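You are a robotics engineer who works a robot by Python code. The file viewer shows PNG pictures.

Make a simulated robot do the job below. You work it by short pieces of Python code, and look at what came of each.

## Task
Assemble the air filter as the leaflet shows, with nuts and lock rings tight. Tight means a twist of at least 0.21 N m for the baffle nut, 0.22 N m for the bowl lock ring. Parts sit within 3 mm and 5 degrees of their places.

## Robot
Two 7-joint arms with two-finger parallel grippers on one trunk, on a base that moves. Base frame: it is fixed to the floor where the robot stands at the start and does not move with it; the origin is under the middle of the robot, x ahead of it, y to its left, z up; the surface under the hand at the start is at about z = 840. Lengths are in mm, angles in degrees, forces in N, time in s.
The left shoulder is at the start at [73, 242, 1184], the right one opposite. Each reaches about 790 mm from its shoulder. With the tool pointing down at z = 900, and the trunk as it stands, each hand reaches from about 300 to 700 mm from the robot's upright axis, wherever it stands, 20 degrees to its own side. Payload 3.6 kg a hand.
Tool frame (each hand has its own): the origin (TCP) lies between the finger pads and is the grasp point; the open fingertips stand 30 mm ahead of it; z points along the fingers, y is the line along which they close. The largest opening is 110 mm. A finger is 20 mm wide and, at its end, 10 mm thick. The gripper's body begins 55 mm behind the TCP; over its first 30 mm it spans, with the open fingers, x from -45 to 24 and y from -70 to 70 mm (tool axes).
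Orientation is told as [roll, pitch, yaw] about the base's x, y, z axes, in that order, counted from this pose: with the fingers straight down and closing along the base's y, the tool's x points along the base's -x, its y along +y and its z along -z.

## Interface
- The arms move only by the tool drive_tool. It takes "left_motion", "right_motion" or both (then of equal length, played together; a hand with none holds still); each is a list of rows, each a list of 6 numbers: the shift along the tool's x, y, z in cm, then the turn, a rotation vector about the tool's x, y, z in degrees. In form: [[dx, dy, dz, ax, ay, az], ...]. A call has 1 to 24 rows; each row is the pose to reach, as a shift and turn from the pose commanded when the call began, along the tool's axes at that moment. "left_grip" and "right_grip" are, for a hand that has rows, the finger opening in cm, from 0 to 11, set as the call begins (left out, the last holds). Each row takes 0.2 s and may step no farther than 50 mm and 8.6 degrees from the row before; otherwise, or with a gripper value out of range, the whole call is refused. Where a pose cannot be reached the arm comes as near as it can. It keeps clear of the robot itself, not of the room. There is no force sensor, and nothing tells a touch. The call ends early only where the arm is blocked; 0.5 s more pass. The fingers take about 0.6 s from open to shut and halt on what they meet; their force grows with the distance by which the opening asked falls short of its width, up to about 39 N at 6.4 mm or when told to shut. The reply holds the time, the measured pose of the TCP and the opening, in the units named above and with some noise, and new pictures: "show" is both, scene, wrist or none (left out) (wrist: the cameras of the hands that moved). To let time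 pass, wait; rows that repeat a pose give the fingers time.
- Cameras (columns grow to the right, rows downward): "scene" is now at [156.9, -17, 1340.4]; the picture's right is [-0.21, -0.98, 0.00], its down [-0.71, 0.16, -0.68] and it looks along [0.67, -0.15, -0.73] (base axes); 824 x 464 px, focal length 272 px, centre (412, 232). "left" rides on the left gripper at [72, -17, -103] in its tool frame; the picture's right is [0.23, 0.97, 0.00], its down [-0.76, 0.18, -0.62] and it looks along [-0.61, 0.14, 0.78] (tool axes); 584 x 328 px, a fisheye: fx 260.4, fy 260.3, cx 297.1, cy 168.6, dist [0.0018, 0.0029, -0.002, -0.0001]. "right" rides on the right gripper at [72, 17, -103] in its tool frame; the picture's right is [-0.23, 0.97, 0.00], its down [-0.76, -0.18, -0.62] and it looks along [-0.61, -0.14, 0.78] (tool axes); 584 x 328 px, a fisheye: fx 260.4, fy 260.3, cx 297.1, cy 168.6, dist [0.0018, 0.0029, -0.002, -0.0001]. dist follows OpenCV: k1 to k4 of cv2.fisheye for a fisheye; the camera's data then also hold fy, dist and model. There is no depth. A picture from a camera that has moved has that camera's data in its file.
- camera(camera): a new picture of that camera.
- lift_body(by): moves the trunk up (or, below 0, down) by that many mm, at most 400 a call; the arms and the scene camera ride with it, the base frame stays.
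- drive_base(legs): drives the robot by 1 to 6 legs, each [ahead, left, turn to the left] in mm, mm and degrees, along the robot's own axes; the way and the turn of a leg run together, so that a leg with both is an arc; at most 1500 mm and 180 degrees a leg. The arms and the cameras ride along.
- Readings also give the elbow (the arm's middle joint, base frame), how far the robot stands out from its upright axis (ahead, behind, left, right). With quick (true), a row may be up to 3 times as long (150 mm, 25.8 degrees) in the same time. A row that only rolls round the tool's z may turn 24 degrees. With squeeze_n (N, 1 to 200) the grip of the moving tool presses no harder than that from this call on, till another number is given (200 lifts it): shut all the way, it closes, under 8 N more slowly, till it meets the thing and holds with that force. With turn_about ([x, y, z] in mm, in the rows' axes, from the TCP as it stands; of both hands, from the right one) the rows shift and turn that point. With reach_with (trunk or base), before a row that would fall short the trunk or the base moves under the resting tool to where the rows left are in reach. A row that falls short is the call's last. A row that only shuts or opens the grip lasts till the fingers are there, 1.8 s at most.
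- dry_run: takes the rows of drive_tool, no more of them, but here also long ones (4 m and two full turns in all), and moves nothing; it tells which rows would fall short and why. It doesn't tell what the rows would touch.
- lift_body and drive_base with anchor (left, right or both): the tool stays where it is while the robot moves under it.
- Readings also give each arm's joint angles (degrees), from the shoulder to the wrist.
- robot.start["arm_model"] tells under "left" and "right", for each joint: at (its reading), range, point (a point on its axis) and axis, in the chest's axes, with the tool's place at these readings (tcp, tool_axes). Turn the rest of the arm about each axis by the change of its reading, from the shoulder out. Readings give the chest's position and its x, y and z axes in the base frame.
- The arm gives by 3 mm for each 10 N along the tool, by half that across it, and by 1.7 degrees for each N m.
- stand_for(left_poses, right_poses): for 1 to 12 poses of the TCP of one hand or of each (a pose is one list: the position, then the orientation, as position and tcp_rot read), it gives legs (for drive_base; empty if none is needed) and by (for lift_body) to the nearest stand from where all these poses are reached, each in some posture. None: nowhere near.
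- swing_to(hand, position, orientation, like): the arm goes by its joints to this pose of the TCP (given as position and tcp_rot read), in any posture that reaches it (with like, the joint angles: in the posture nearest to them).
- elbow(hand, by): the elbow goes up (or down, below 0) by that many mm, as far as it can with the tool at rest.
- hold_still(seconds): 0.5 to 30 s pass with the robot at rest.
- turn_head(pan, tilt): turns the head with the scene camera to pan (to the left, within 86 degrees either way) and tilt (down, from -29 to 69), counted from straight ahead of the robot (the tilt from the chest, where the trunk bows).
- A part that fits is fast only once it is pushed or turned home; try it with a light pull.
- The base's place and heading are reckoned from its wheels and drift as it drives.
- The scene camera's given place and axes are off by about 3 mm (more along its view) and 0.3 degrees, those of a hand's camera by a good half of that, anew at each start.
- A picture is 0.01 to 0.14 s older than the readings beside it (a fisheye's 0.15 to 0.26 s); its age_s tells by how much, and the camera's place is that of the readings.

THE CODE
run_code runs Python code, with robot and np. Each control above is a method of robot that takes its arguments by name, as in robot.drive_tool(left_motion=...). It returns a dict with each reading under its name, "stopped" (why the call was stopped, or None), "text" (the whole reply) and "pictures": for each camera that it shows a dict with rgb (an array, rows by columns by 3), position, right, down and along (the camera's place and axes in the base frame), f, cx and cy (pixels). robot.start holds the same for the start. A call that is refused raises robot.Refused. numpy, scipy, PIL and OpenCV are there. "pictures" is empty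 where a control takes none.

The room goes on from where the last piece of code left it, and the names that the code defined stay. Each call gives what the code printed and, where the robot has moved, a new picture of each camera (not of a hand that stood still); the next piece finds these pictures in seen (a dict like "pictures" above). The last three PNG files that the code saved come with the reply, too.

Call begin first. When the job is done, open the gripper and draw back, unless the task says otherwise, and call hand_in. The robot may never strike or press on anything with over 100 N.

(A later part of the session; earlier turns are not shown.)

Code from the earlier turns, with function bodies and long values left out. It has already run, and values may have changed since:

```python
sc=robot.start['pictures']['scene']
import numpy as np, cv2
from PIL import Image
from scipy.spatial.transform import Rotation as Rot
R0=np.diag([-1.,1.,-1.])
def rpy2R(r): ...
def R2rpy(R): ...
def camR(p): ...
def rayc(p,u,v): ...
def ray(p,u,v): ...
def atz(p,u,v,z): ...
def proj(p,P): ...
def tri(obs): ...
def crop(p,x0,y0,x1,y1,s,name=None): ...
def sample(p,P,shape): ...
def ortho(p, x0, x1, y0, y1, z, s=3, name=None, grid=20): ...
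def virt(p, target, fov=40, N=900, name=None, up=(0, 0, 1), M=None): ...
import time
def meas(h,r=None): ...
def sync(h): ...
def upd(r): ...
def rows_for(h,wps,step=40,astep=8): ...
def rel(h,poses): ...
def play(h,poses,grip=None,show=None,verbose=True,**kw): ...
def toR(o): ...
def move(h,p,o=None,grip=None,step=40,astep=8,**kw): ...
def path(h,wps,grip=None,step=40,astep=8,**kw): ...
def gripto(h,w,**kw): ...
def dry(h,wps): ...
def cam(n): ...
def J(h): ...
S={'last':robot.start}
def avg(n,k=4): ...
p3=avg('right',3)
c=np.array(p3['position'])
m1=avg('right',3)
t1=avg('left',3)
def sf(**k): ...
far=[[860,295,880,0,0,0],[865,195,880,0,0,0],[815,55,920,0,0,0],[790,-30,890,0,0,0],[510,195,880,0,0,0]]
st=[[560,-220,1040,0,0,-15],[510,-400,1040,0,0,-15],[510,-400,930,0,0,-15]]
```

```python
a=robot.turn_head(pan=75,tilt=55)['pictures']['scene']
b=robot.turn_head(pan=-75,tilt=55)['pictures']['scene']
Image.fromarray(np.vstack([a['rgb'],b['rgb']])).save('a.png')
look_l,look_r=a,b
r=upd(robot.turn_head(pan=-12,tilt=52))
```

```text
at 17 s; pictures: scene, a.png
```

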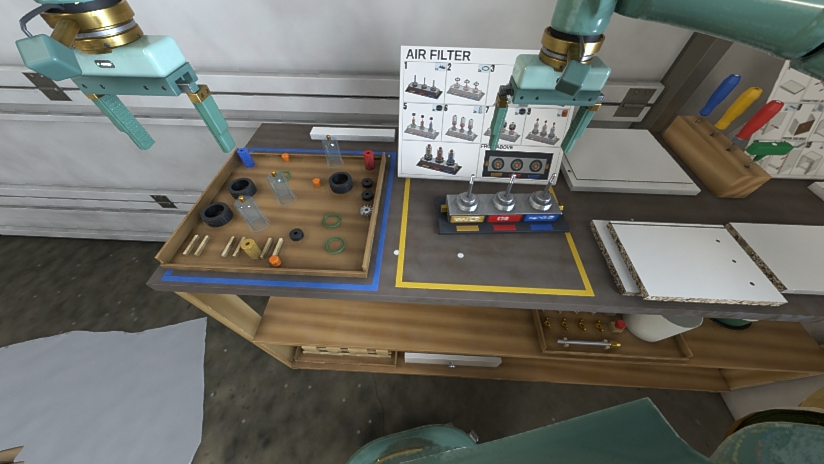

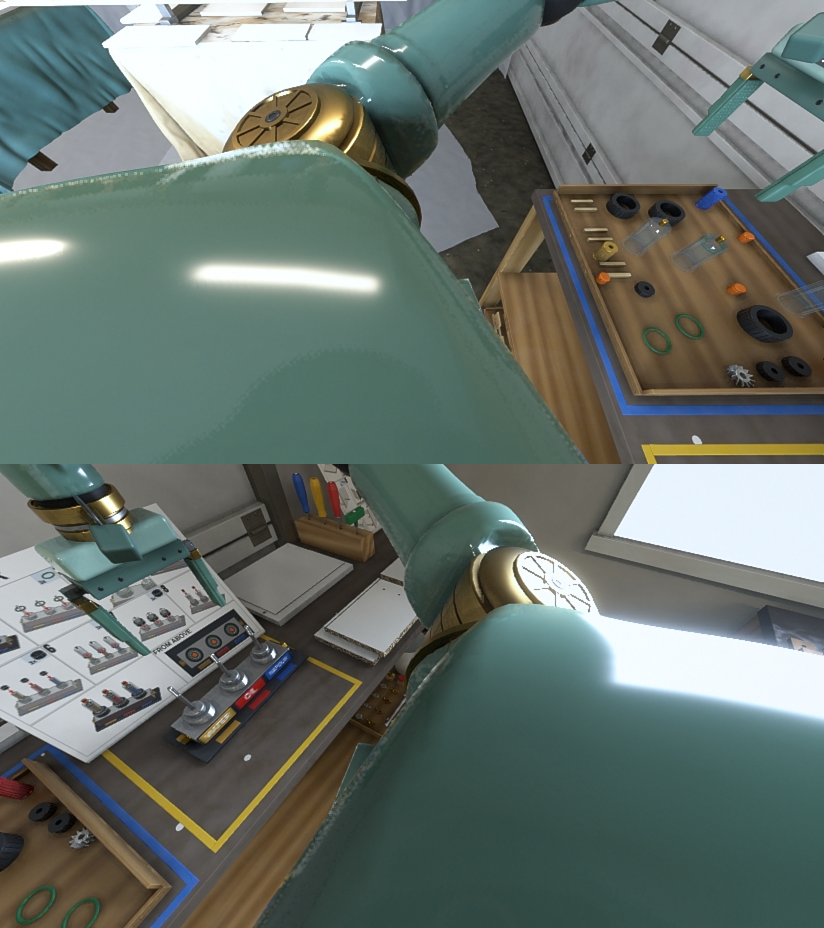

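```python
def settle(h,n=1):
    # wait, then correct the aim by the measured error
    r=upd(robot.hold_still(seconds=0.5)); return r
views=[]
for p,o in [([520,-300,1040],[0,0,-15]),([470,-300,1000],[0,-30,-15])]:
    move('right',p,o); r=settle('right'); print(meas('right')[0]-S['right'][0])
    q=avg('right',3); views.append(q)
for i in range(4):
    r=settle('right'); print(r['right_position'],r['right_tcp_rot'],r['chest position'])
virt(views[0],[535,-310,930],80,1300,'a.png',M=700);
virt(views[1],[535,-310,930],80,1300,'b.png',M=700);
```

```text
right at [ 520.8 -301.  1041. ] [  0.2  -0.1 -14.8] err [ 0.8 -1.   1. ] [ 0.17 -0.15  0.2 ] w 109.9 t 18.6
[ 0.4 -1.   2.1]
right at [ 470.7 -300.  1001.2] [  0.1 -30.  -15.1] err [0.7 0.  1.2] [ 0.08 -0.02 -0.05] w 109.9 t 20.4
[ 0.9 -0.1  1.4]
[470.9, -300.1, 1001.5] [0.2, -29.8, -15.1] [54.3, 0.3, 1186.6]
[470.9, -300.1, 1001.4] [0.2, -29.8, -15.1] [54.3, 0.3, 1186.6]
[470.9, -300.1, 1001.4] [0.2, -29.8, -15.1] [54.3, 0.3, 1186.6]
[470.9, -300.1, 1001.4] [0.2, -29.8, -15.1] [54.3, 0.3, 1186.6]
at 23 s; pictures: scene, right, a.png, b.png
```

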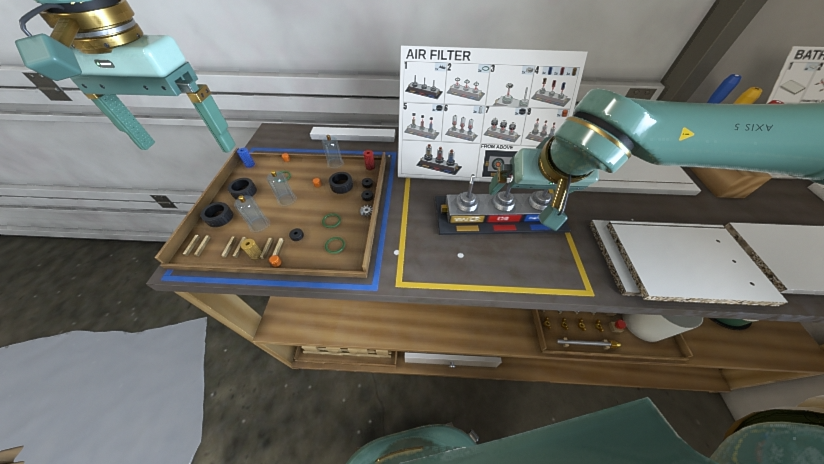

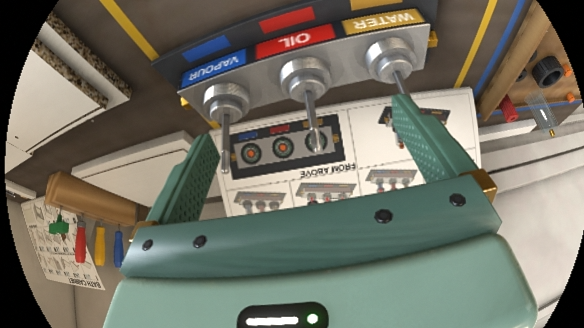

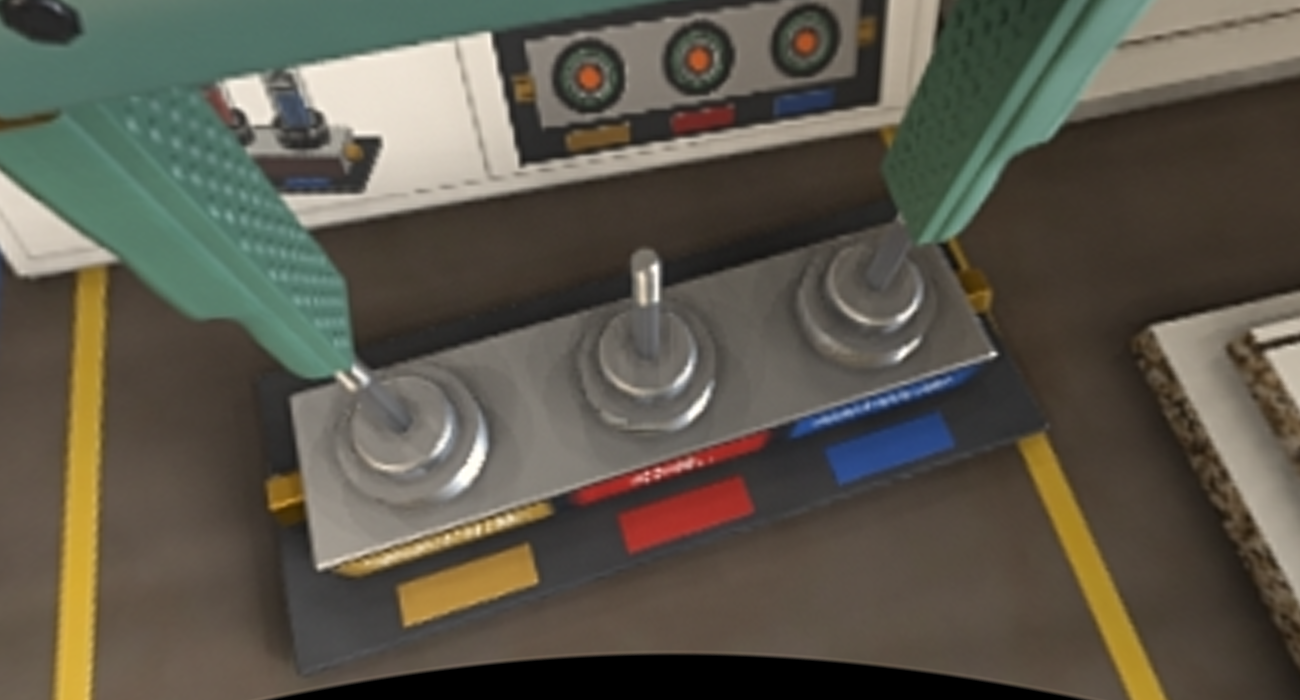

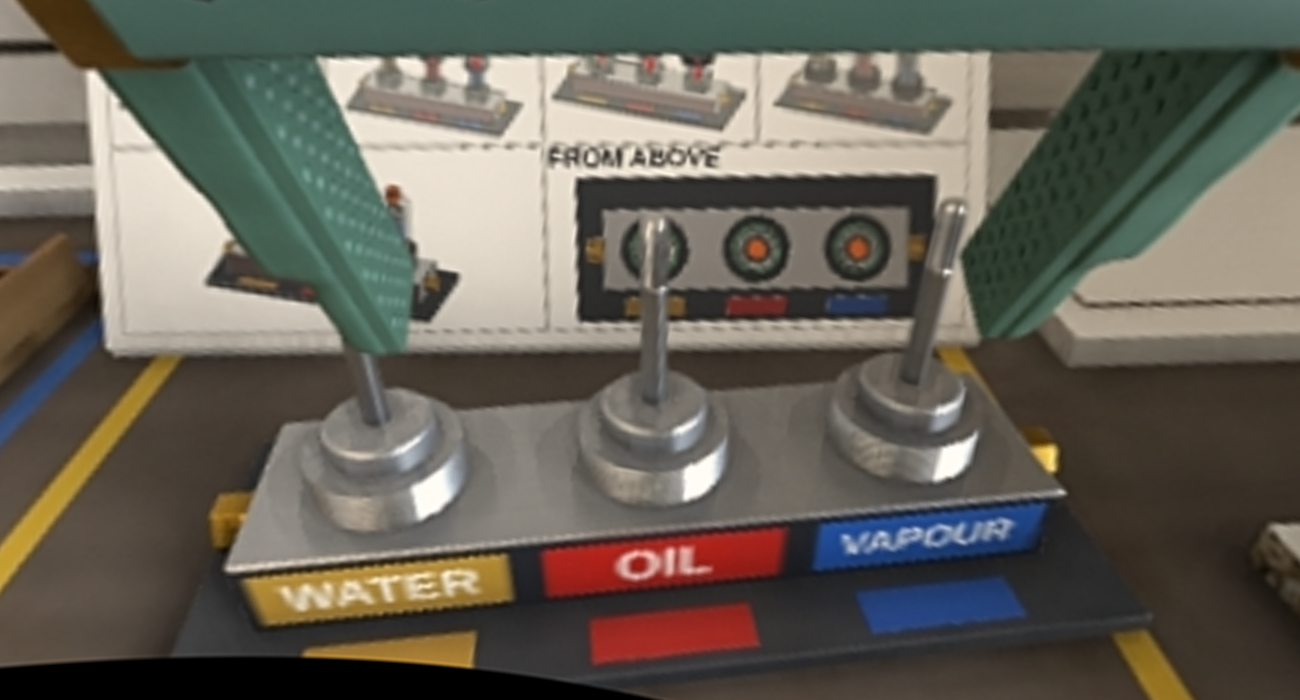

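```python
va=virt(views[0],[535,-310,930],80,1300,M=700); vb=virt(views[1],[535,-310,930],80,1300,M=700); vc=virt(m1,[520,-310,900],70,1200,M=800)
pts={'FLcorner':[(va,317,568),(vb,226,571),(vc,287,548)],'FRcorner':[(va,996,354),(vb,1065,493),(vc,903,320)],'BLcorner':[(va,292,396),(vb,281,425),(vc,247,397)],
'top2':[(va,645,258),(vb,655,221),(vc,570,252)],'top3':[(vb,953,204),(vc,823,165)],
'boss2':[(va,648,350),(vb,654,400),(vc,575,333)],'boss1':[(va,399,423),(vb,377,421),(vc,351,411)],'boss3':[(va,878,281),(vb,912,381),(vc,789,255)],
'redFL':[(va,629,553),(vb,593,664),(vc,572,521)],'plateFR':[(va,1047,428),(vb,1152,617),(vc,950,388)]}
for k,o in pts.items(): print(k,*tri(o))
```

```text
FLcorner [ 538.84 -184.83  878.01] [array([ 0.1, -1. ]), array([ 0.9, -0.4]), array([-0.5,  1.4])]
FRcorner [ 490.41 -434.82  877.  ] [array([ 2.6, -1.1]), array([1.8, 0.5]), array([-3.6,  0.9])]
BLcorner [ 600.66 -197.02  878.95] [array([-0.9,  0.7]), array([ 3.6, -0.6]), array([-1.8,  1. ])]
top2 [ 546.73 -315.42  963.75] [array([ 1.6, -1.2]), array([ 0.6, -0. ]), array([-1.9,  1.3])]
top3 [ 530.49 -398.92  964.09] [array([ 2. , -0.2]), array([-1.7,  0.2])]
boss2 [ 546.07 -315.24  902.24] [array([-0.2, -1.5]), array([ 1. , -0.1]), array([-0.5,  1.6])]
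boss1 [ 563.08 -231.27  901.83] [array([-0.2, -2.2]), array([-0. , -0.1]), array([0.4, 2.1])]
boss3 [ 530.64 -400.79  900.83] [array([ 1.1, -2.6]), array([ 4.1, -0.2]), array([-4.3,  2.9])]
redFL [ 496.45 -280.46  849.64] [array([ 1.5, -0.9]), array([ 1.9, -0.6]), array([-2.5,  1.6])]
plateFR [ 458.89 -449.16  848.97] [array([ 1.2, -0.1]), array([-1.9,  0. ]), array([0.2, 0.1])]
at 23 s; pictures: none, as the robot has not moved
```

```python
move('right',[450,-300,1150],[0,0,-15])
chest={0:(S['last']['chest position'],S['last']['chest axes'])}
for tot in (-100,-200):
    r=upd(robot.lift_body(by=-100,anchor='both'))
    print(r['text']); chest[tot]=(r['chest position'],r['chest axes'])
    if r['stopped']: break
sync('left'); sync('right')
```

```text
right at [ 451.2 -301.  1149.7] [  0.2  -0.1 -15. ] err [ 1.2 -1.  -0.3] [ 0.17 -0.15  0.  ] w 109.9 t 24.2
time_s: 26.2
left_position: [559.5, 226.0, 1128.1]
left_tcp_rot: [0.2, 0.1, -14.9]
left_gripper_width: 110.1
left_joint angles: [131.9, 35.0, -93.8, 76.7, 161.9, -136.9, 80.8]
left_elbow: [344.8, 398.7, 1223.9]
left hand out of reach, approached as far as the arm can: row 1
right_position: [451.0, -301.4, 1150.6]
right_tcp_rot: [0.1, -0.1, -15.0]
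right_gripper_width: 109.9
right_joint angles: [146.9, 55.5, -100.9, 100.7, -115.9, 141.7, -172.2]
right_elbow: [253.0, -479.6, 1226.4]
trunk travel left (down, up): [-212.0, 551.0]
robot x, y, heading: [-0.2, -1.4, 0.0]
stands out: [613.0, 274.0, 465.0, 553.0]
chest position: [85.6, 0.5, 1100.5]
chest axes: [[0.9719, 0.0, -0.2356], [0.0, 1.0, 0.0001], [0.2356, -0.0001, 0.9719]]
head pan, tilt: [-12.0, 51.9]
time_s: 27.1
left_position: [559.7, 226.2, 1128.1]
left_tcp_rot: [0.2, 0.1, -14.9]
left_gripper_width: 110.1
left_joint angles: [134.6, 34.8, -95.2, 76.3, 163.8, -137.4, 80.9]
left_elbow: [346.0, 394.6, 1220.1]
left hand out of reach, approached as far as the arm can: row 1
right_position: [450.8, -301.1, 1151.0]
right_tcp_rot: [0.1, -0.1, -15.1]
right_gripper_width: 109.9
right_joint angles: [151.5, 54.8, -104.2, 100.0, -113.6, 141.2, -172.6]
right_elbow: [253.4, -481.4, 1230.6]
trunk travel left (down, up): [-204.0, 559.0]
robot x, y, heading: [-0.1, -1.4, 0.0]
stands out: [613.0, 274.0, 465.0, 552.0]
chest position: [89.2, 0.4, 1092.2]
chest axes: [[0.9691, 0.0, -0.2467], [0.0, 1.0, 0.0001], [0.2467, -0.0001, 0.9691]]
head pan, tilt: [-12.0, 51.9]
at 27 s; pictures: scene, right
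```

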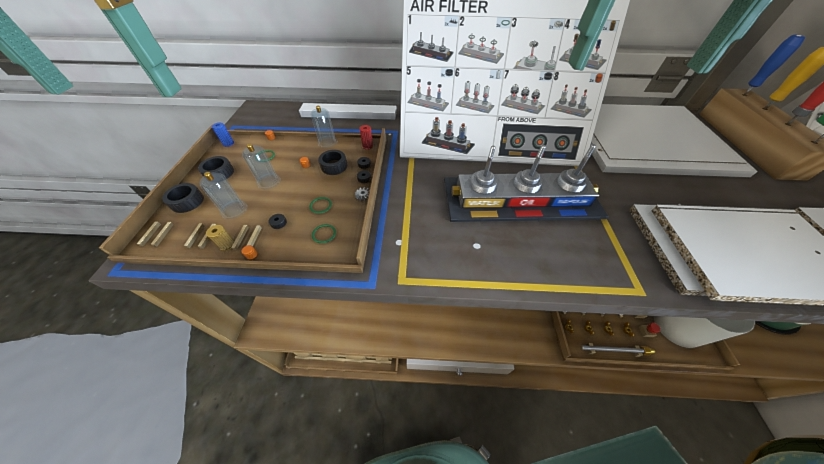

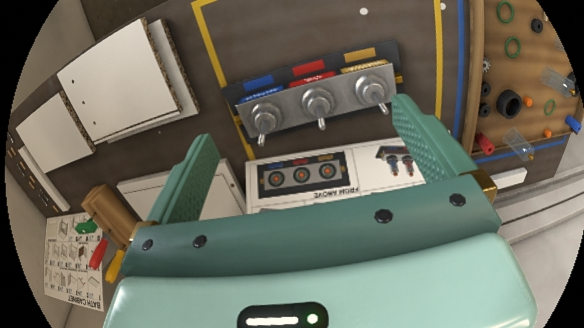

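```python
lib3=r'''
from scipy.optimize import least_squares
AM=robot.start['arm_model']
def rodr(a,t):
    K=np.array([[0,-a[2],a[1]],[a[2],0,-a[0]],[-a[1],a[0],0]]); return np.eye(3)+np.sin(t)*K+(1-np.cos(t))*K@K
AMn={h:dict(at=np.array(AM[h]['at']),rng=np.array(AM[h]['range']),pt=np.array(AM[h]['point']),ax=np.array(AM[h]['axis'])/np.linalg.norm(AM[h]['axis'],axis=1)[:,None],tcp=np.array(AM[h]['tcp']),R=np.array(AM[h]['tool_axes']).T) for h in ('left','right')}
def fk(h,q,jac=False):
    m=AMn[h]; R=np.eye(3); t=np.zeros(3); A=[];P=[]
    for i in range(7):
        A.append(R@m['ax'][i]); P.append(R@m['pt'][i]+t)
        Ri=rodr(m['ax'][i],np.radians(q[i]-m['at'][i]))
        t=t+R@(m['pt'][i]-Ri@m['pt'][i]); R=R@Ri
    p=R@m['tcp']+t; Rt=R@m['R']
    if jac:
        A=np.array(A);P=np.array(P)
        return p,Rt,np.vstack([np.cross(A,p-P).T,A.T]),P
    return p,Rt
def chestT(r=None):
    r=r or S['last']; return np.array(r['chest position']),np.array(r['chest axes']).T
def ik(h,p,R,C,q0,it=60,margin=3):
    pc=C[1].T@(np.array(p,float)-C[0]); Rc=C[1].T@R; q=np.array(q0,float); rng=AMn[h]['rng']
    lo=rng[:,0]+margin; hi=rng[:,1]-margin
    for k in range(it):
        pp,Rp,Jm,_=fk(h,q,True)
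        e=np.r_[pc-pp,200*Rot.from_matrix(Rc@Rp.T).as_rotvec()]
        if np.linalg.norm(e)<0.3: return q,0.
        Jm=Jm.copy(); Jm[3:]*=200
        w=np.ones(7)
        for rep in range(3):
            Jw=Jm*w; dq=np.degrees(w*(Jw.T@np.linalg.solve(Jw@Jw.T+100*np.eye(6),e)))
            bad=((q<=lo+1e-6)&(dq<0))|((q>=hi-1e-6)&(dq>0))
            if not bad.any(): break
            w[bad]=0
        dq*=min(1,20/max(np.abs(dq).max(),1e-9)); q=np.clip(q+dq,lo,hi)
    return q,np.linalg.norm(e)
'''
open('lib3.py','w').write(lib3); exec(lib3)
for h in ('left','right'):
    C=chestT(); p,R=fk(h,J(h)); print(C[0]+C[1]@p-meas(h)[0],R2rpy(C[1]@R))
def standC(x,y,hd,tr):
    cx=54.3+0.365*(-tr); cz=1186.6+0.98*tr; pit=8.5+0.06*(-tr)
    Rz=Rot.from_euler('z',hd,degrees=True).as_matrix()
    return np.array([x,y,0])+Rz@[cx,0,cz], Rz@Rot.from_euler('y',pit,degrees=True).as_matrix()
qL0=np.array(robot.start['left_joint angles']); qR0=np.array(robot.start['right_joint angles'])
# reach map of left arm, tool down, free yaw (j7 unbounded), in robot frame
import copy
def reach(h,p,C,pitch=0,margin=8):
    old=AMn[h]['rng'][6].copy(); AMn[h]['rng'][6]=[-999,999]
    best=1e9
    seeds=[qL0,qL0*[1,1,1,1,1,1,1]-[40,10,0,50,30,-30,0]] if h=='left' else [qR0,np.r_[qL0[:4],qL0[4:]]]
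    for s in seeds:
        q,e=ik(h,p,rpy2R([0,pitch,0]),C,s,40,margin); best=min(best,e)
        if e==0: break
    AMn[h]['rng'][6]=old
    return best==0
t=time.time()
for tr,z in [(0,880),(0,1060),(-100,880),(-100,1060)]:
    print('trunk',tr,'z',z,' y from 600 to -200'); C=standC(0,0,0,tr)
    for x in range(800,249,-50):
        print(x,''.join('#' if reach('left',[x,y,z],C) else '.' for y in range(600,-201,-50)))
print(time.time()-t)
```

```text
[-0.2   2.23  2.16] [  0.04   0.01 -14.9 ]
[-0.7  -0.04  1.55] [  0.06  -0.04 -14.98]
trunk 0 z 880  y from 600 to -200
800 .................
750 .................
700 .................
650 .....#####.......
600 ..###########....
550 .#############...
500 ###############..
450 ###############..
400 ################.
350 ################.
300 #####.....######.
250 ####.......####..
trunk 0 z 1060  y from 600 to -200
800 .................
750 .................
700 .................
650 ....#######......
600 ..###########....
550 ##############...
500 ###############..
450 ###############..
400 ################.
350 ################.
300 #####......#####.
250 ####........###..
trunk -100 z 880  y from 600 to -200
800 .................
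750 .................
700 .....#####.......
650 ..###########....
600 .#############...
550 ###############..
500 ###############..
450 ################.
400 ################.
350 #####.....######.
300 ####........###..
250 ###.........###..
trunk -100 z 1060  y from 600 to -200
800 .................
750 .................
700 .................
650 ...#########.....
600 .#############...
550 ##############...
500 ###############..
450 ###############..
400 ...........#####.
350 ..#.........####.
300 ##...........###.
250 ##............#..
12.380041360855103
at 27 s; pictures: none, as the robot has not moved
```

```python
dry('right',[([430,-300,1050],[0,0,-15]),([400,-330,1020],[0,15,50])])
dry('right',[([430,-300,1050],[0,0,-15]),([330,-400,1020],[0,0,100])])
dry('right',[([430,-300,1050],[0,0,-15]),([330,-400,1020],[0,0,-100])])
s2=seen['scene']
crop(s2,200,290,620,464,3,'a.png');
s3=robot.turn_head(pan=-5,tilt=62)['pictures']['scene']
```

```text
right hand would fall short: row 2 (row 2: joint 1, 7 at its end (1 is at the shoulder); short by 37.0 mm and 48.0 degrees; another posture of the arm reaches the last pose; with reach_with the robot looks for a place from which the rows are in reach)
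right hand would fall short: row 2 (row 2: joint 1, 7 at its end (1 is at the shoulder); short by 121.0 mm and 95.0 degrees; another posture of the arm reaches the last pose; with reach_with the robot looks for a place from which the rows are in reach)
every row is in reach
at 28 s; pictures: scene, a.png
```

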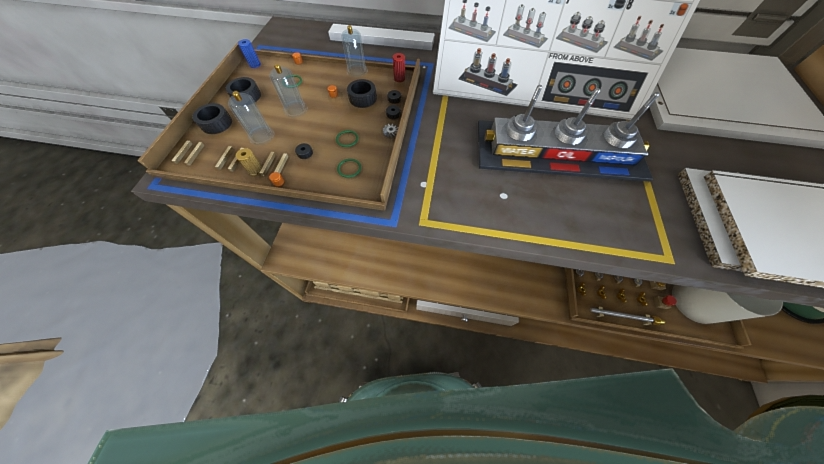

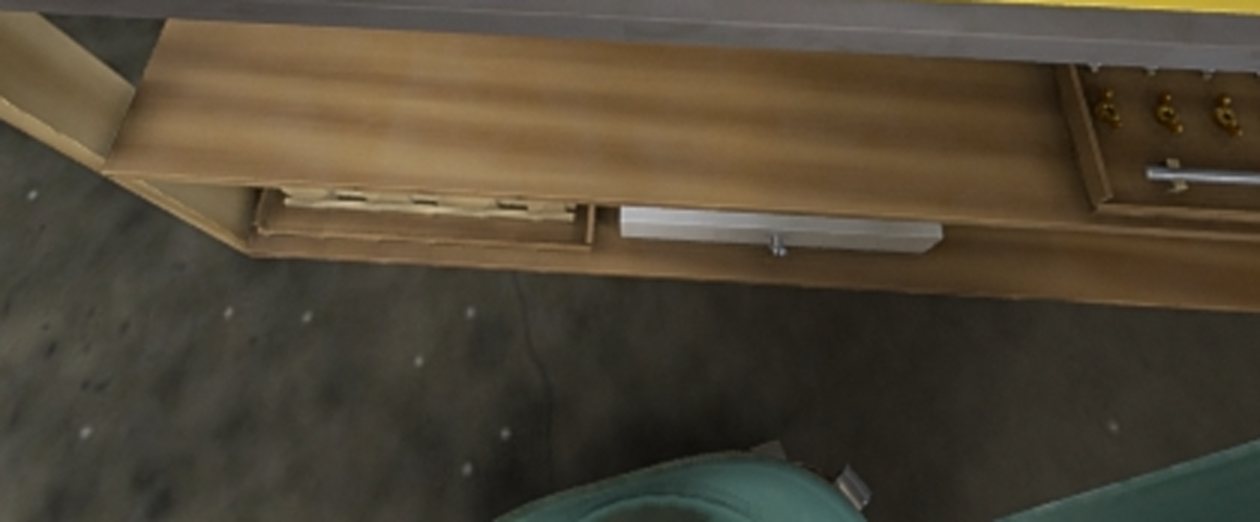

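```python
n_t=np.array([np.cos(np.radians(15)),-np.sin(np.radians(15)),0])
for nm,a,b in [('mid shelf',(247,372),(235,347)),('low shelf',(288,401),(283,375)),('knob',(454,397),(459,372))]:
    X,e=tri([(sc,*a),(s2,*b)]); print(nm,X,e,X@n_t)
print(atz(s2,400,296,840)@n_t)
move('right',[430,-300,1050],[0,0,-15])
move('right',[300,-420,1050],[0,0,-100])
r=robot.hold_still(seconds=0.5)
b1=cam('right')
```

```text
mid shelf [505.58 412.14 457.77] [array([0. , 0.3]), array([-0. , -0.3])] 381.6802221646009
low shelf [462.06 359.03 244.75] [array([-0.1, -0.3]), array([0.1, 0.3])] 353.3872246092565
knob [ 376.9  -237.6    86.28] [array([-0.1,  0.1]), array([ 0.1, -0.1])] 425.55386193487226
377.35598351109263
right at [ 426.8 -301.5 1050.1] [  0.1  -0.1 -14.9] err [-3.2 -1.5  0.1] [ 0.07 -0.12  0.1 ] w 109.9 t 29.1
right at [ 300.3 -420.5 1049.8] [  0.    0.  -99.8] err [ 0.3 -0.5 -0.2] [-0.   0.   0.2] w 109.9 t 31.8
at 32 s; pictures: scene, right
```

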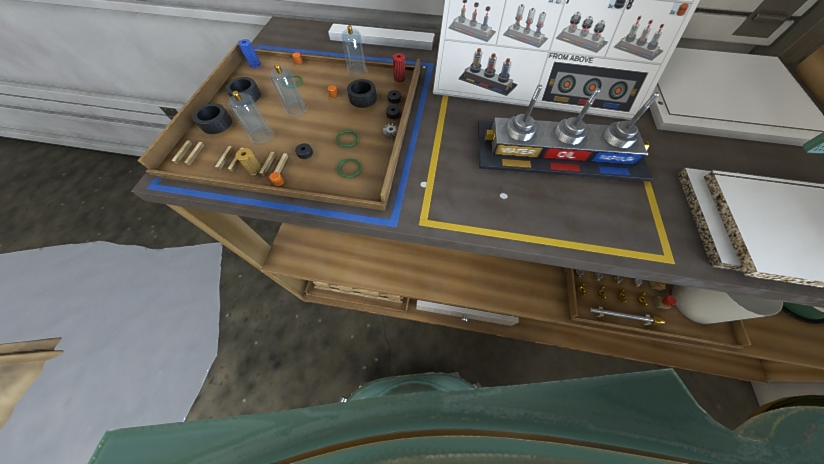

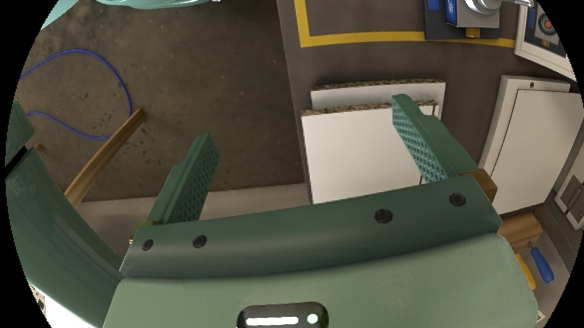

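```python
dry('right',[([280,-400,1020],[0,35,-100])])
move('right',[280,-400,1020],[0,35,-100])
r=robot.hold_still(seconds=0.5)
b2=cam('right')
ortho(b2,-400,600,-600,500,120,1,'a.png',100);
```

```text
every row is in reach
right at [ 279.1 -400.9 1020.6] [  0.2  34.9 -99.9] err [-0.9 -0.9  0.6] [-0.13 -0.14 -0.01] w 109.9 t 33.7
at 34 s; pictures: scene, right, a.png
```

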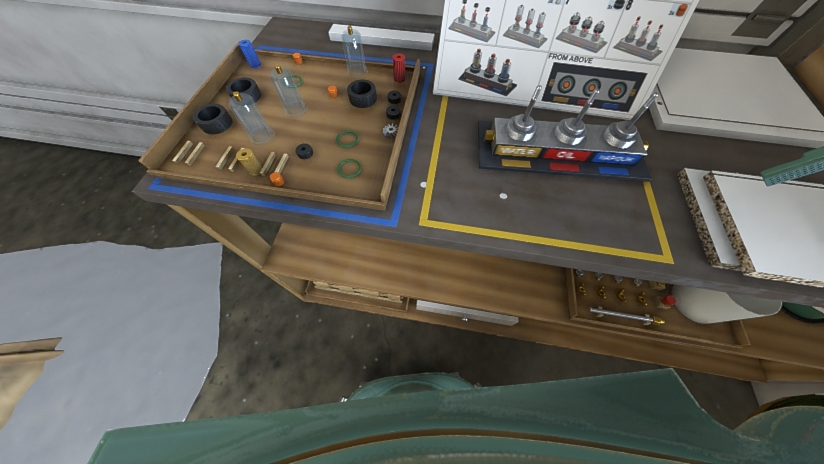

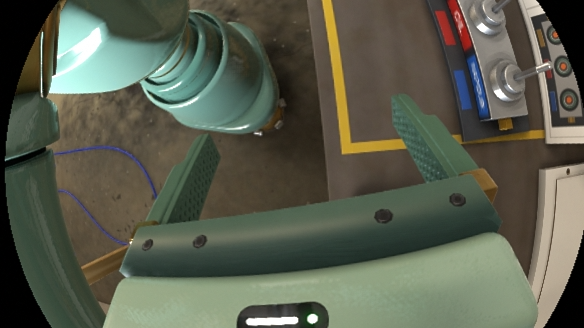

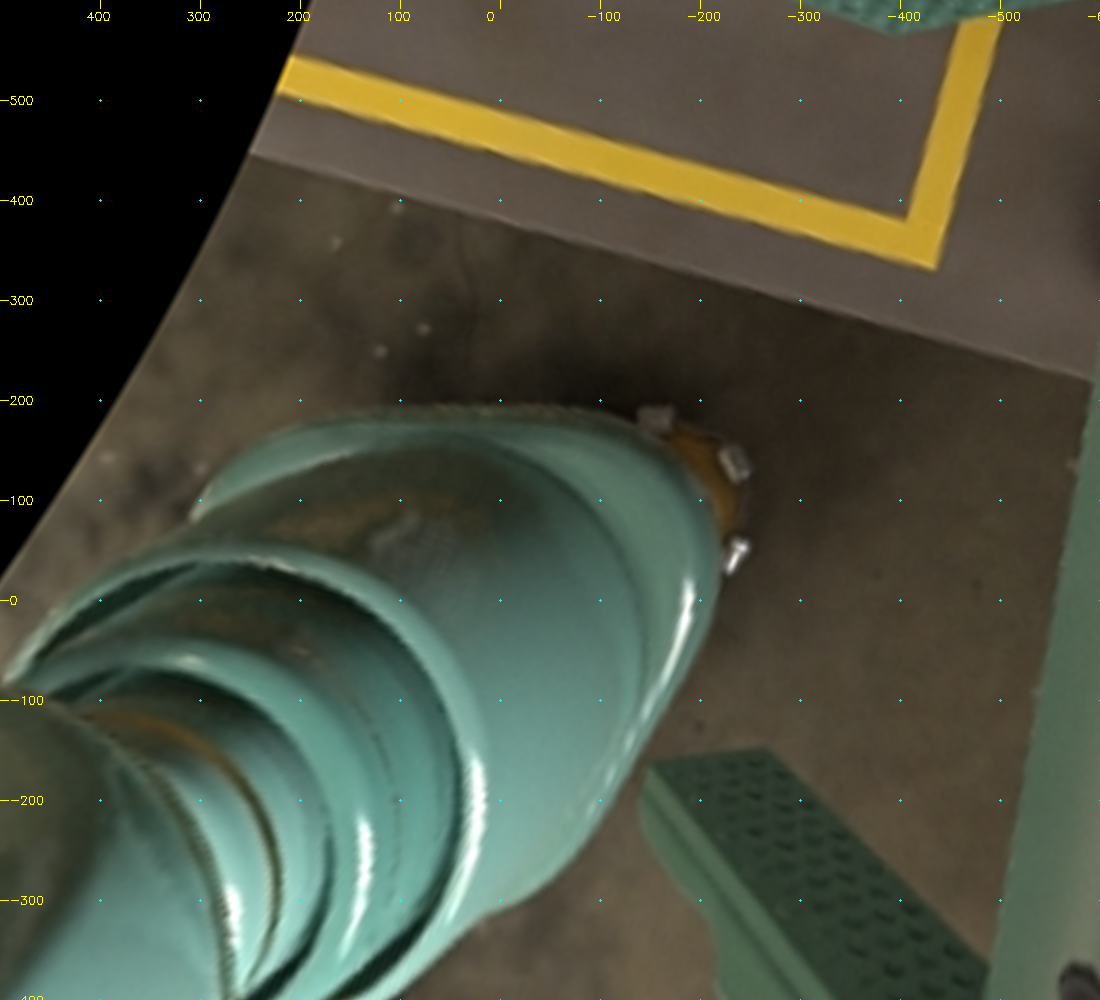

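```python
move('right',[380,-380,1060],[0,0,-40])
xs=np.arange(0,801,40); ys=np.arange(-240,881,40)
def rmap(h,tr,z,margin=8):
    C=standC(0,0,0,tr); old=AMn[h]['rng'][6].copy(); AMn[h]['rng'][6]=[-9999,9999]
    M=np.zeros((len(xs),len(ys)),bool); Q={}
    q,e=ik(h,[480,240,z],R0,C,qL0,80,margin); st=[(12,12,q)]; tried={}
    while st:
        i,j,q0=st.pop(0)
        if not(0<=i<len(xs) and 0<=j<len(ys)) or M[i,j] or tried.get((i,j),0)>=1: continue
        tried[(i,j)]=tried.get((i,j),0)+1
        q,e=ik(h,[xs[i],ys[j],z],R0,C,q0,25,margin)
        if e==0:
            M[i,j]=True
            st+= [(i+1,j,q),(i-1,j,q),(i,j+1,q),(i,j-1,q)]
    AMn[h]['rng'][6]=old
    return M
t=time.time(); MAPS={}
for tr in (0,-100):
    for z in (880,1080):
        MAPS[tr,z]=rmap('left',tr,z)
    print('trunk',tr,'y from 880 to -240; z 880 | z 1080')
    for i in range(len(xs)-1,-1,-1):
        print('%4d'%xs[i],*[''.join('#' if m else '.' for m in MAPS[tr,z][i,::-1]) for z in (880,1080)])
print(time.time()-t)
```

```text
right at [ 382.1 -381.7 1061.2] [ -0.2  -0.1 -39.9] err [ 2.1 -1.7  1.2] [-0.22  0.05  0.1 ] w 109.9 t 36.5
trunk 0 y from 880 to -240; z 880 | z 1080
 800 ............................. .............................
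 760 ............................. .............................
 720 ............................. .............................
 680 ............................. .............................
 640 ............#########........ ............#########........
 600 ..........#############...... .........##############......
 560 ........################..... ........################.....
 520 .......##################.... .......##################....
 480 ......####################... ......####################...
 440 .....#####################... .....#####################...
 400 ....######################... ....######################...
 360 ...#######################... ...#######################...
 320 ...############...########... ...###########.....#######...
 280 ...##########.......######... ..##########.........#####...
 240 ..##########.........#####... ..#########...........####...
 200 ..#########...........####... ..#########...........####...
 160 ..########............###.... ..########.............##....
 120 ..########.............##.... ..#######..............##....
  80 ..########.............#..... ..#####................#.....
  40 ..########................... ..####.......................
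   0 ..########................... ..###........................
trunk -100 y from 880 to -240; z 880 | z 1080
 800 ............................. .............................
 760 ............................. .............................
 720 ............................. .............................
 680 ............#########........ .............................
 640 .........##############...... .............................
 600 ........#################.... .............................
 560 ......###################.... .............................
 520 .....#####################... .............................
 480 .....#####################... .............................
 440 ....######################... .............................
 400 ...#######################... .............................
 360 ...##########.......######... .............................
 320 ..##########.........#####... .............................
 280 ..#########...........####... .............................
 240 ..########.............##.... .............................
 200 ..########.............#..... .............................
 160 .#######..................... .............................
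 120 .#####....................... .............................
  80 .#####....................... .............................
  40 .#####....................... .............................
   0 ..###........................ .............................
3.262362241744995
at 36 s; pictures: scene, right
```

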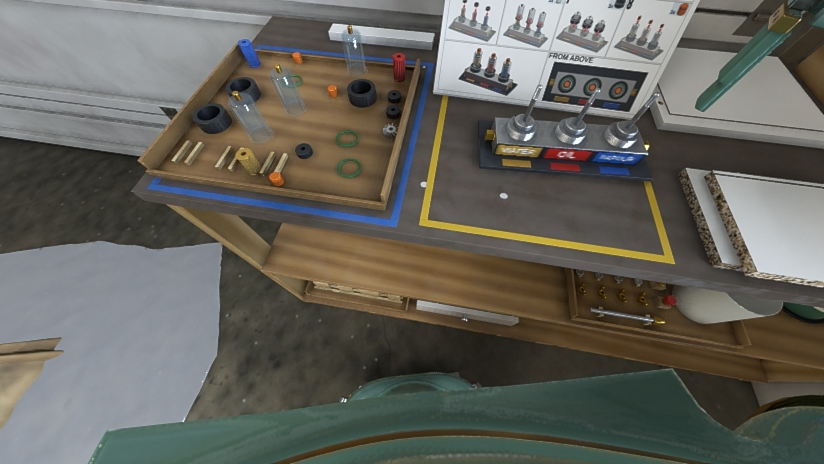

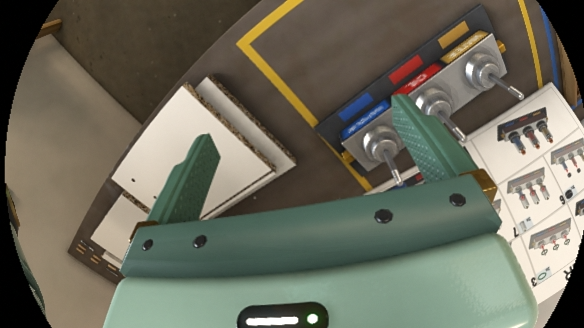

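```python
for nm,p,uv in [('wall foot',b1,(150,200)),('wall foot2',b1,(280,185)),('stick foot',b1,(138,112)),('stick b2',b2,(120,255)),('cable',b1,(75,50))]:
    print(nm,atz(p,*uv,0))
print(tri([(b1,138,112),(b2,135,250)]))
pr_=robot.turn_head(pan=-70,tilt=20)['pictures']['scene']
Image.fromarray(pr_['rgb']).save('a.png')
r=upd(robot.turn_head(pan=10,tilt=50))
r=upd(robot.lift_body(by=96)); print(r['text']); sync('left'); sync('right')
```

```text
wall foot [-1109.27 -1057.21     0.  ]
wall foot2 [ -170.19 -1277.11     0.  ]
stick foot [-677.98 -494.57    0.  ]
stick b2 [-1156.46  -555.19     0.  ]
cable [-824.56   37.06    0.  ]
(array([ 404.47, -366.09, 1240.14]), [array([528.9, 265. ]), array([ 447.4, -331.3])])
time_s: 41.9
left_position: [560.0, 228.4, 1224.1]
left_tcp_rot: [0.1, 0.4, -15.0]
left_gripper_width: 110.1
left_joint angles: [132.0, 28.3, -106.3, 64.5, 163.3, -129.9, 66.9]
left_elbow: [315.4, 366.5, 1338.8]
right_position: [380.1, -380.2, 1154.6]
right_tcp_rot: [-0.3, 0.3, -39.9]
right_gripper_width: 109.9
right_joint angles: [121.6, 75.9, -84.7, 114.4, -132.5, 148.1, -158.0]
right_elbow: [165.8, -537.7, 1227.0]
trunk travel left (down, up): [-300.0, 463.0]
robot x, y, heading: [-0.0, -1.4, 0.0]
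stands out: [611.0, 274.0, 439.0, 604.0]
chest position: [54.2, 0.2, 1187.4]
chest axes: [[0.9889, 0.0, -0.1487], [0.0, 1.0, 0.0001], [0.1487, -0.0001, 0.9889]]
head pan, tilt: [10.0, 49.9]
at 42 s; pictures: scene, right, left, a.png
```

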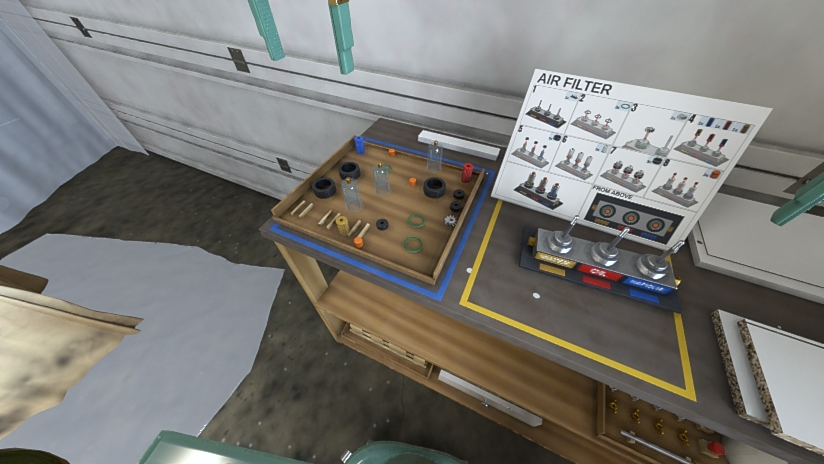

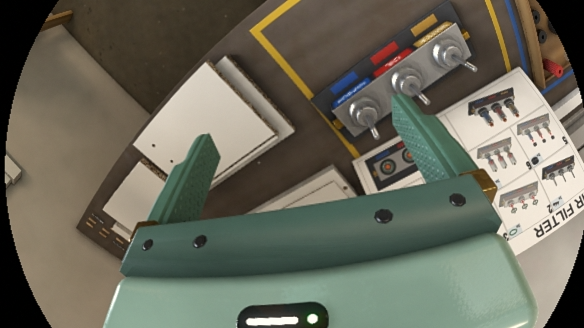

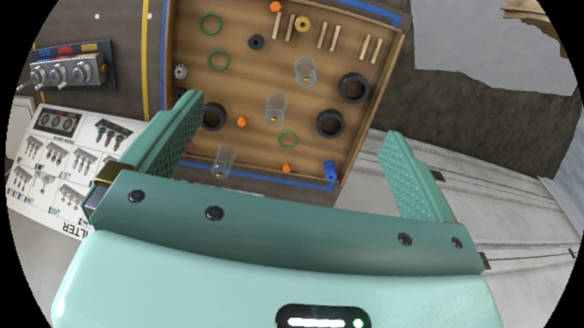

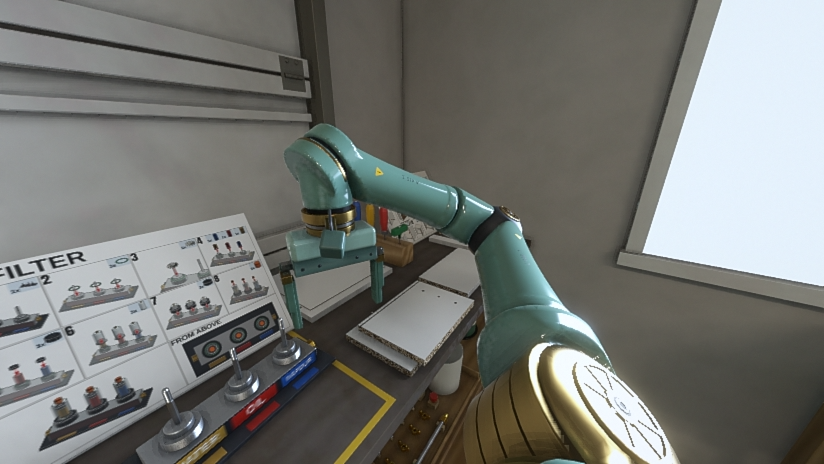

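```python
move('left',[480,230,1180],[0,0,-15])
r=upd(robot.drive_base(legs=[[66,-132,0],[0,0,-30]])); print(r['text']); sync('left'); sync('right')
r=upd(robot.turn_head(pan=28,tilt=50))
```

```text
left at [ 482.5  230.9 1181.6] [ -0.1  -0.6 -15. ] err [2.5 0.9 1.6] [-0.25 -0.55 -0.  ] w 110.1 t 42.9
time_s: 45.9
left_position: [597.7, -173.5, 1180.7]
left_tcp_rot: [-0.2, -0.3, -45.2]
left_gripper_width: 110.1
left_joint angles: [134.4, 42.9, -106.0, 95.3, 156.8, -119.1, 75.7]
left_elbow: [524.5, 101.9, 1323.5]
right_position: [201.0, -649.5, 1157.7]
right_tcp_rot: [-0.1, 0.1, -70.1]
right_gripper_width: 109.9
right_joint angles: [121.7, 75.9, -84.7, 114.5, -132.6, 148.2, -158.0]
right_elbow: [-61.1, -678.4, 1226.6]
trunk travel left (down, up): [-300.0, 463.0]
robot x, y, heading: [65.2, -129.5, -30.4]
stands out: [534.0, 312.0, 507.0, 603.0]
chest position: [110.7, -155.7, 1187.0]
chest axes: [[0.853, -0.5005, -0.148], [0.506, 0.8625, -0.0003], [0.1278, -0.0746, 0.989]]
head pan, tilt: [10.0, 49.9]
at 47 s; pictures: scene, right, left
```

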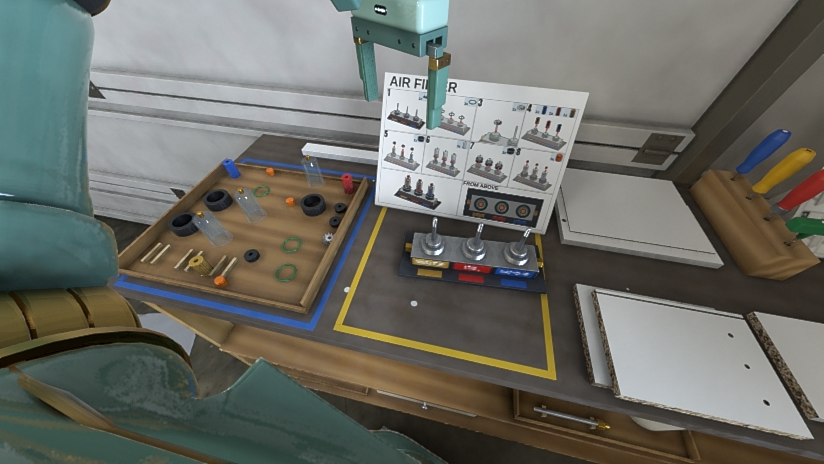

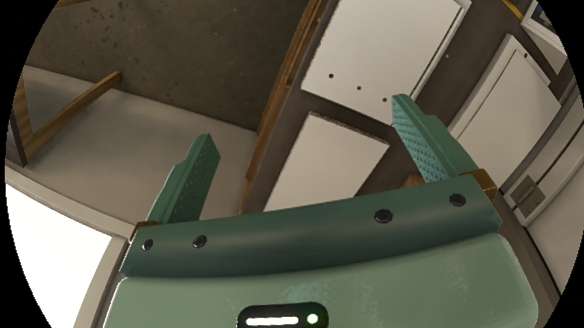

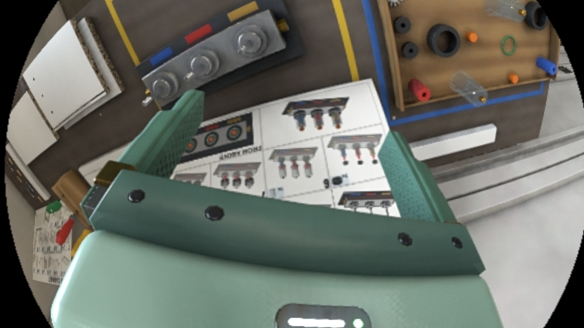

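```python
lib4=r'''
def err(h):
    pm,Rm=meas(h); return pm-S['tgt'][0], np.degrees(Rot.from_matrix(Rm@S['tgt'][1].T).as_rotvec())
def wait(t=0.5): return upd(robot.hold_still(seconds=t))
def go(h,p,o=None,grip=None,tol=0.35,atol=0.2,n=3,via=(),verbose=True,**kw):
    # free-air move with correction from the readings
    R=S[h][1] if o is None else toR(o); p=np.array(p,float); S['tgt']=(p,R)
    sync(h); r=path(h,list(via)+[(p,R)],grip,verbose=False,**kw)
    if S['stop']: return r
    for i in range(n+1):
        r=wait(); e,ea=err(h)
        if i==n or (np.abs(e).max()<=tol and np.abs(ea).max()<=atol): break
        sync(h); r=play(h,[(p,R)],verbose=False)
        if S['stop']: return r
    S[h]=(p,R)
    if verbose: print(h,'at',meas(h)[0],np.round(R2rpy(meas(h)[1]),1),'err',e,ea,'it',i,'w',r[h+'_gripper_width'],'j',J(h).round())
    return r
def snap(h,k=3):
    ps=[];rs=[]
    for i in range(k):
        r=robot.camera(camera=h); ps.append(r['pictures'][h]); rs.append(r)
    p=dict(ps[-1]); p['rgb']=np.mean([q['rgb'] for q in ps],0).round().astype(np.uint8)
    for key in ('position','right','down','along'): p[key]=np.mean([q[key] for q in ps],0)
    p['hand']=h
    if h!='scene':
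        rr=rs[-1] if h+'_position' in rs[-1] else S['last']
        p['tcp'],p['R']=meas(h,rr); p['w']=rr[h+'_gripper_width']
    return p
def yawpath(y0,y1): 
    n=int(np.ceil(abs(y1-y0)/90)); return [y0+(y1-y0)*i/n for i in range(1,n)] if n>1 else []
'''
open('lib4.py','w').write(lib4); exec(lib4)
cal=[]
go('left',[520,-290,1040],[0,0,-15]); cal.append(snap('left'))
print(robot.camera(camera='left').keys())
for p,o in [([510,-260,1030],[0,0,30]),([510,-270,1030],[0,0,-60]),([510,-270,1030],[0,0,-105]),([510,-290,1030],[0,0,-150]),([500,-290,1030],[0,0,-195]),([500,-290,1030],[0,0,-240])]:
    go('left',p,o); cal.append(snap('left'))
    if S['stop']: break
def sheet(ps,name,cols=3,s=1):
    ims=[p['rgb'] if isinstance(p,dict) else p for p in ps]
    while len(ims)%cols: ims.append(np.zeros_like(ims[0]))
    im=np.vstack([np.hstack(ims[i:i+cols]) for i in range(0,len(ims),cols)])
    if s!=1: im=cv2.resize(im,None,fx=s,fy=s,interpolation=cv2.INTER_CUBIC)
    Image.fromarray(im).save(name)
sheet(cal,'a.png')
for c in cal: print(c['R'].T@(c['position']-c['tcp']), np.degrees(Rot.from_matrix(c['R'].T@camR(c)).as_rotvec()))
```

```text
left at [ 520.4 -292.4 1039.8] [  0.1  -0.3 -15. ] err [ 0.4 -2.4 -0.2] [ 0.02 -0.32  0.  ] it 3 w 110.1 j [ 122.   24. -112.  100.  136.  -90.  111.]
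dict_keys(['stopped', 'text', 'taken', 'pictures'])
left at [ 509.3 -260.3 1030. ] [-0.3 -0.1 29.9] err [-0.7 -0.3  0. ] [-0.21 -0.24 -0.1 ] it 3 w 110.1 j [ 131.   25. -123.  108.  136.  -77.  151.]
left at [ 510.  -271.1 1030.6] [  0.1   0.  -60.4] err [ 0.  -1.1  0.6] [ 0.05 -0.09 -0.4 ] it 3 w 110.1 j [ 116.   29. -105.  106.  132.  -96.   73.]
left at [ 510.5 -270.7 1029.6] [  -0.1    0.1 -105.2] err [ 0.5 -0.7 -0.4] [ 0.12  0.07 -0.2 ] it 3 w 110.1 j [ 109.   30.  -96.  106.  132. -105.   33.]
left at [ 509.6 -290.5 1029.9] [  -0.1    0.  -150.5] err [-0.4 -0.5 -0.1] [ 0.09  0.05 -0.5 ] it 3 w 110.1 j [ 101.   27.  -87.  102.  131. -115.   -6.]
left at [ 501.1 -289.4 1031. ] [  0.3  -0.1 164.9] err [1.1 0.6 1. ] [-0.26  0.17 -0.1 ] it 3 w 110.1 j [  95.   26.  -79.  104.  132. -124.  -44.]
left at [ 500.8 -287.  1028.2] [  0.    0.1 119.9] err [ 0.8  3.  -1.8] [-0.09 -0.05 -0.1 ] it 3 w 110.1 j [  88.   24.  -71.  104.  135. -136.  -82.]
[  71.65  -15.54 -104.3 ] [-32.41 -25.73  73.71]
[  70.74  -17.55 -102.93] [-32.45 -25.82  73.78]
[  73.18  -15.87 -103.73] [-32.46 -25.79  73.67]
[  73.75  -16.23 -103.64] [-32.51 -25.72  73.8 ]
[  73.19  -18.06 -103.07] [-32.62 -25.66  73.67]
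[  71.68  -17.19 -103.02] [-32.61 -25.64  73.72]
[  74.04  -16.71 -103.97] [-32.44 -25.77  73.85]
at 85 s; pictures: scene, left, a.png
```

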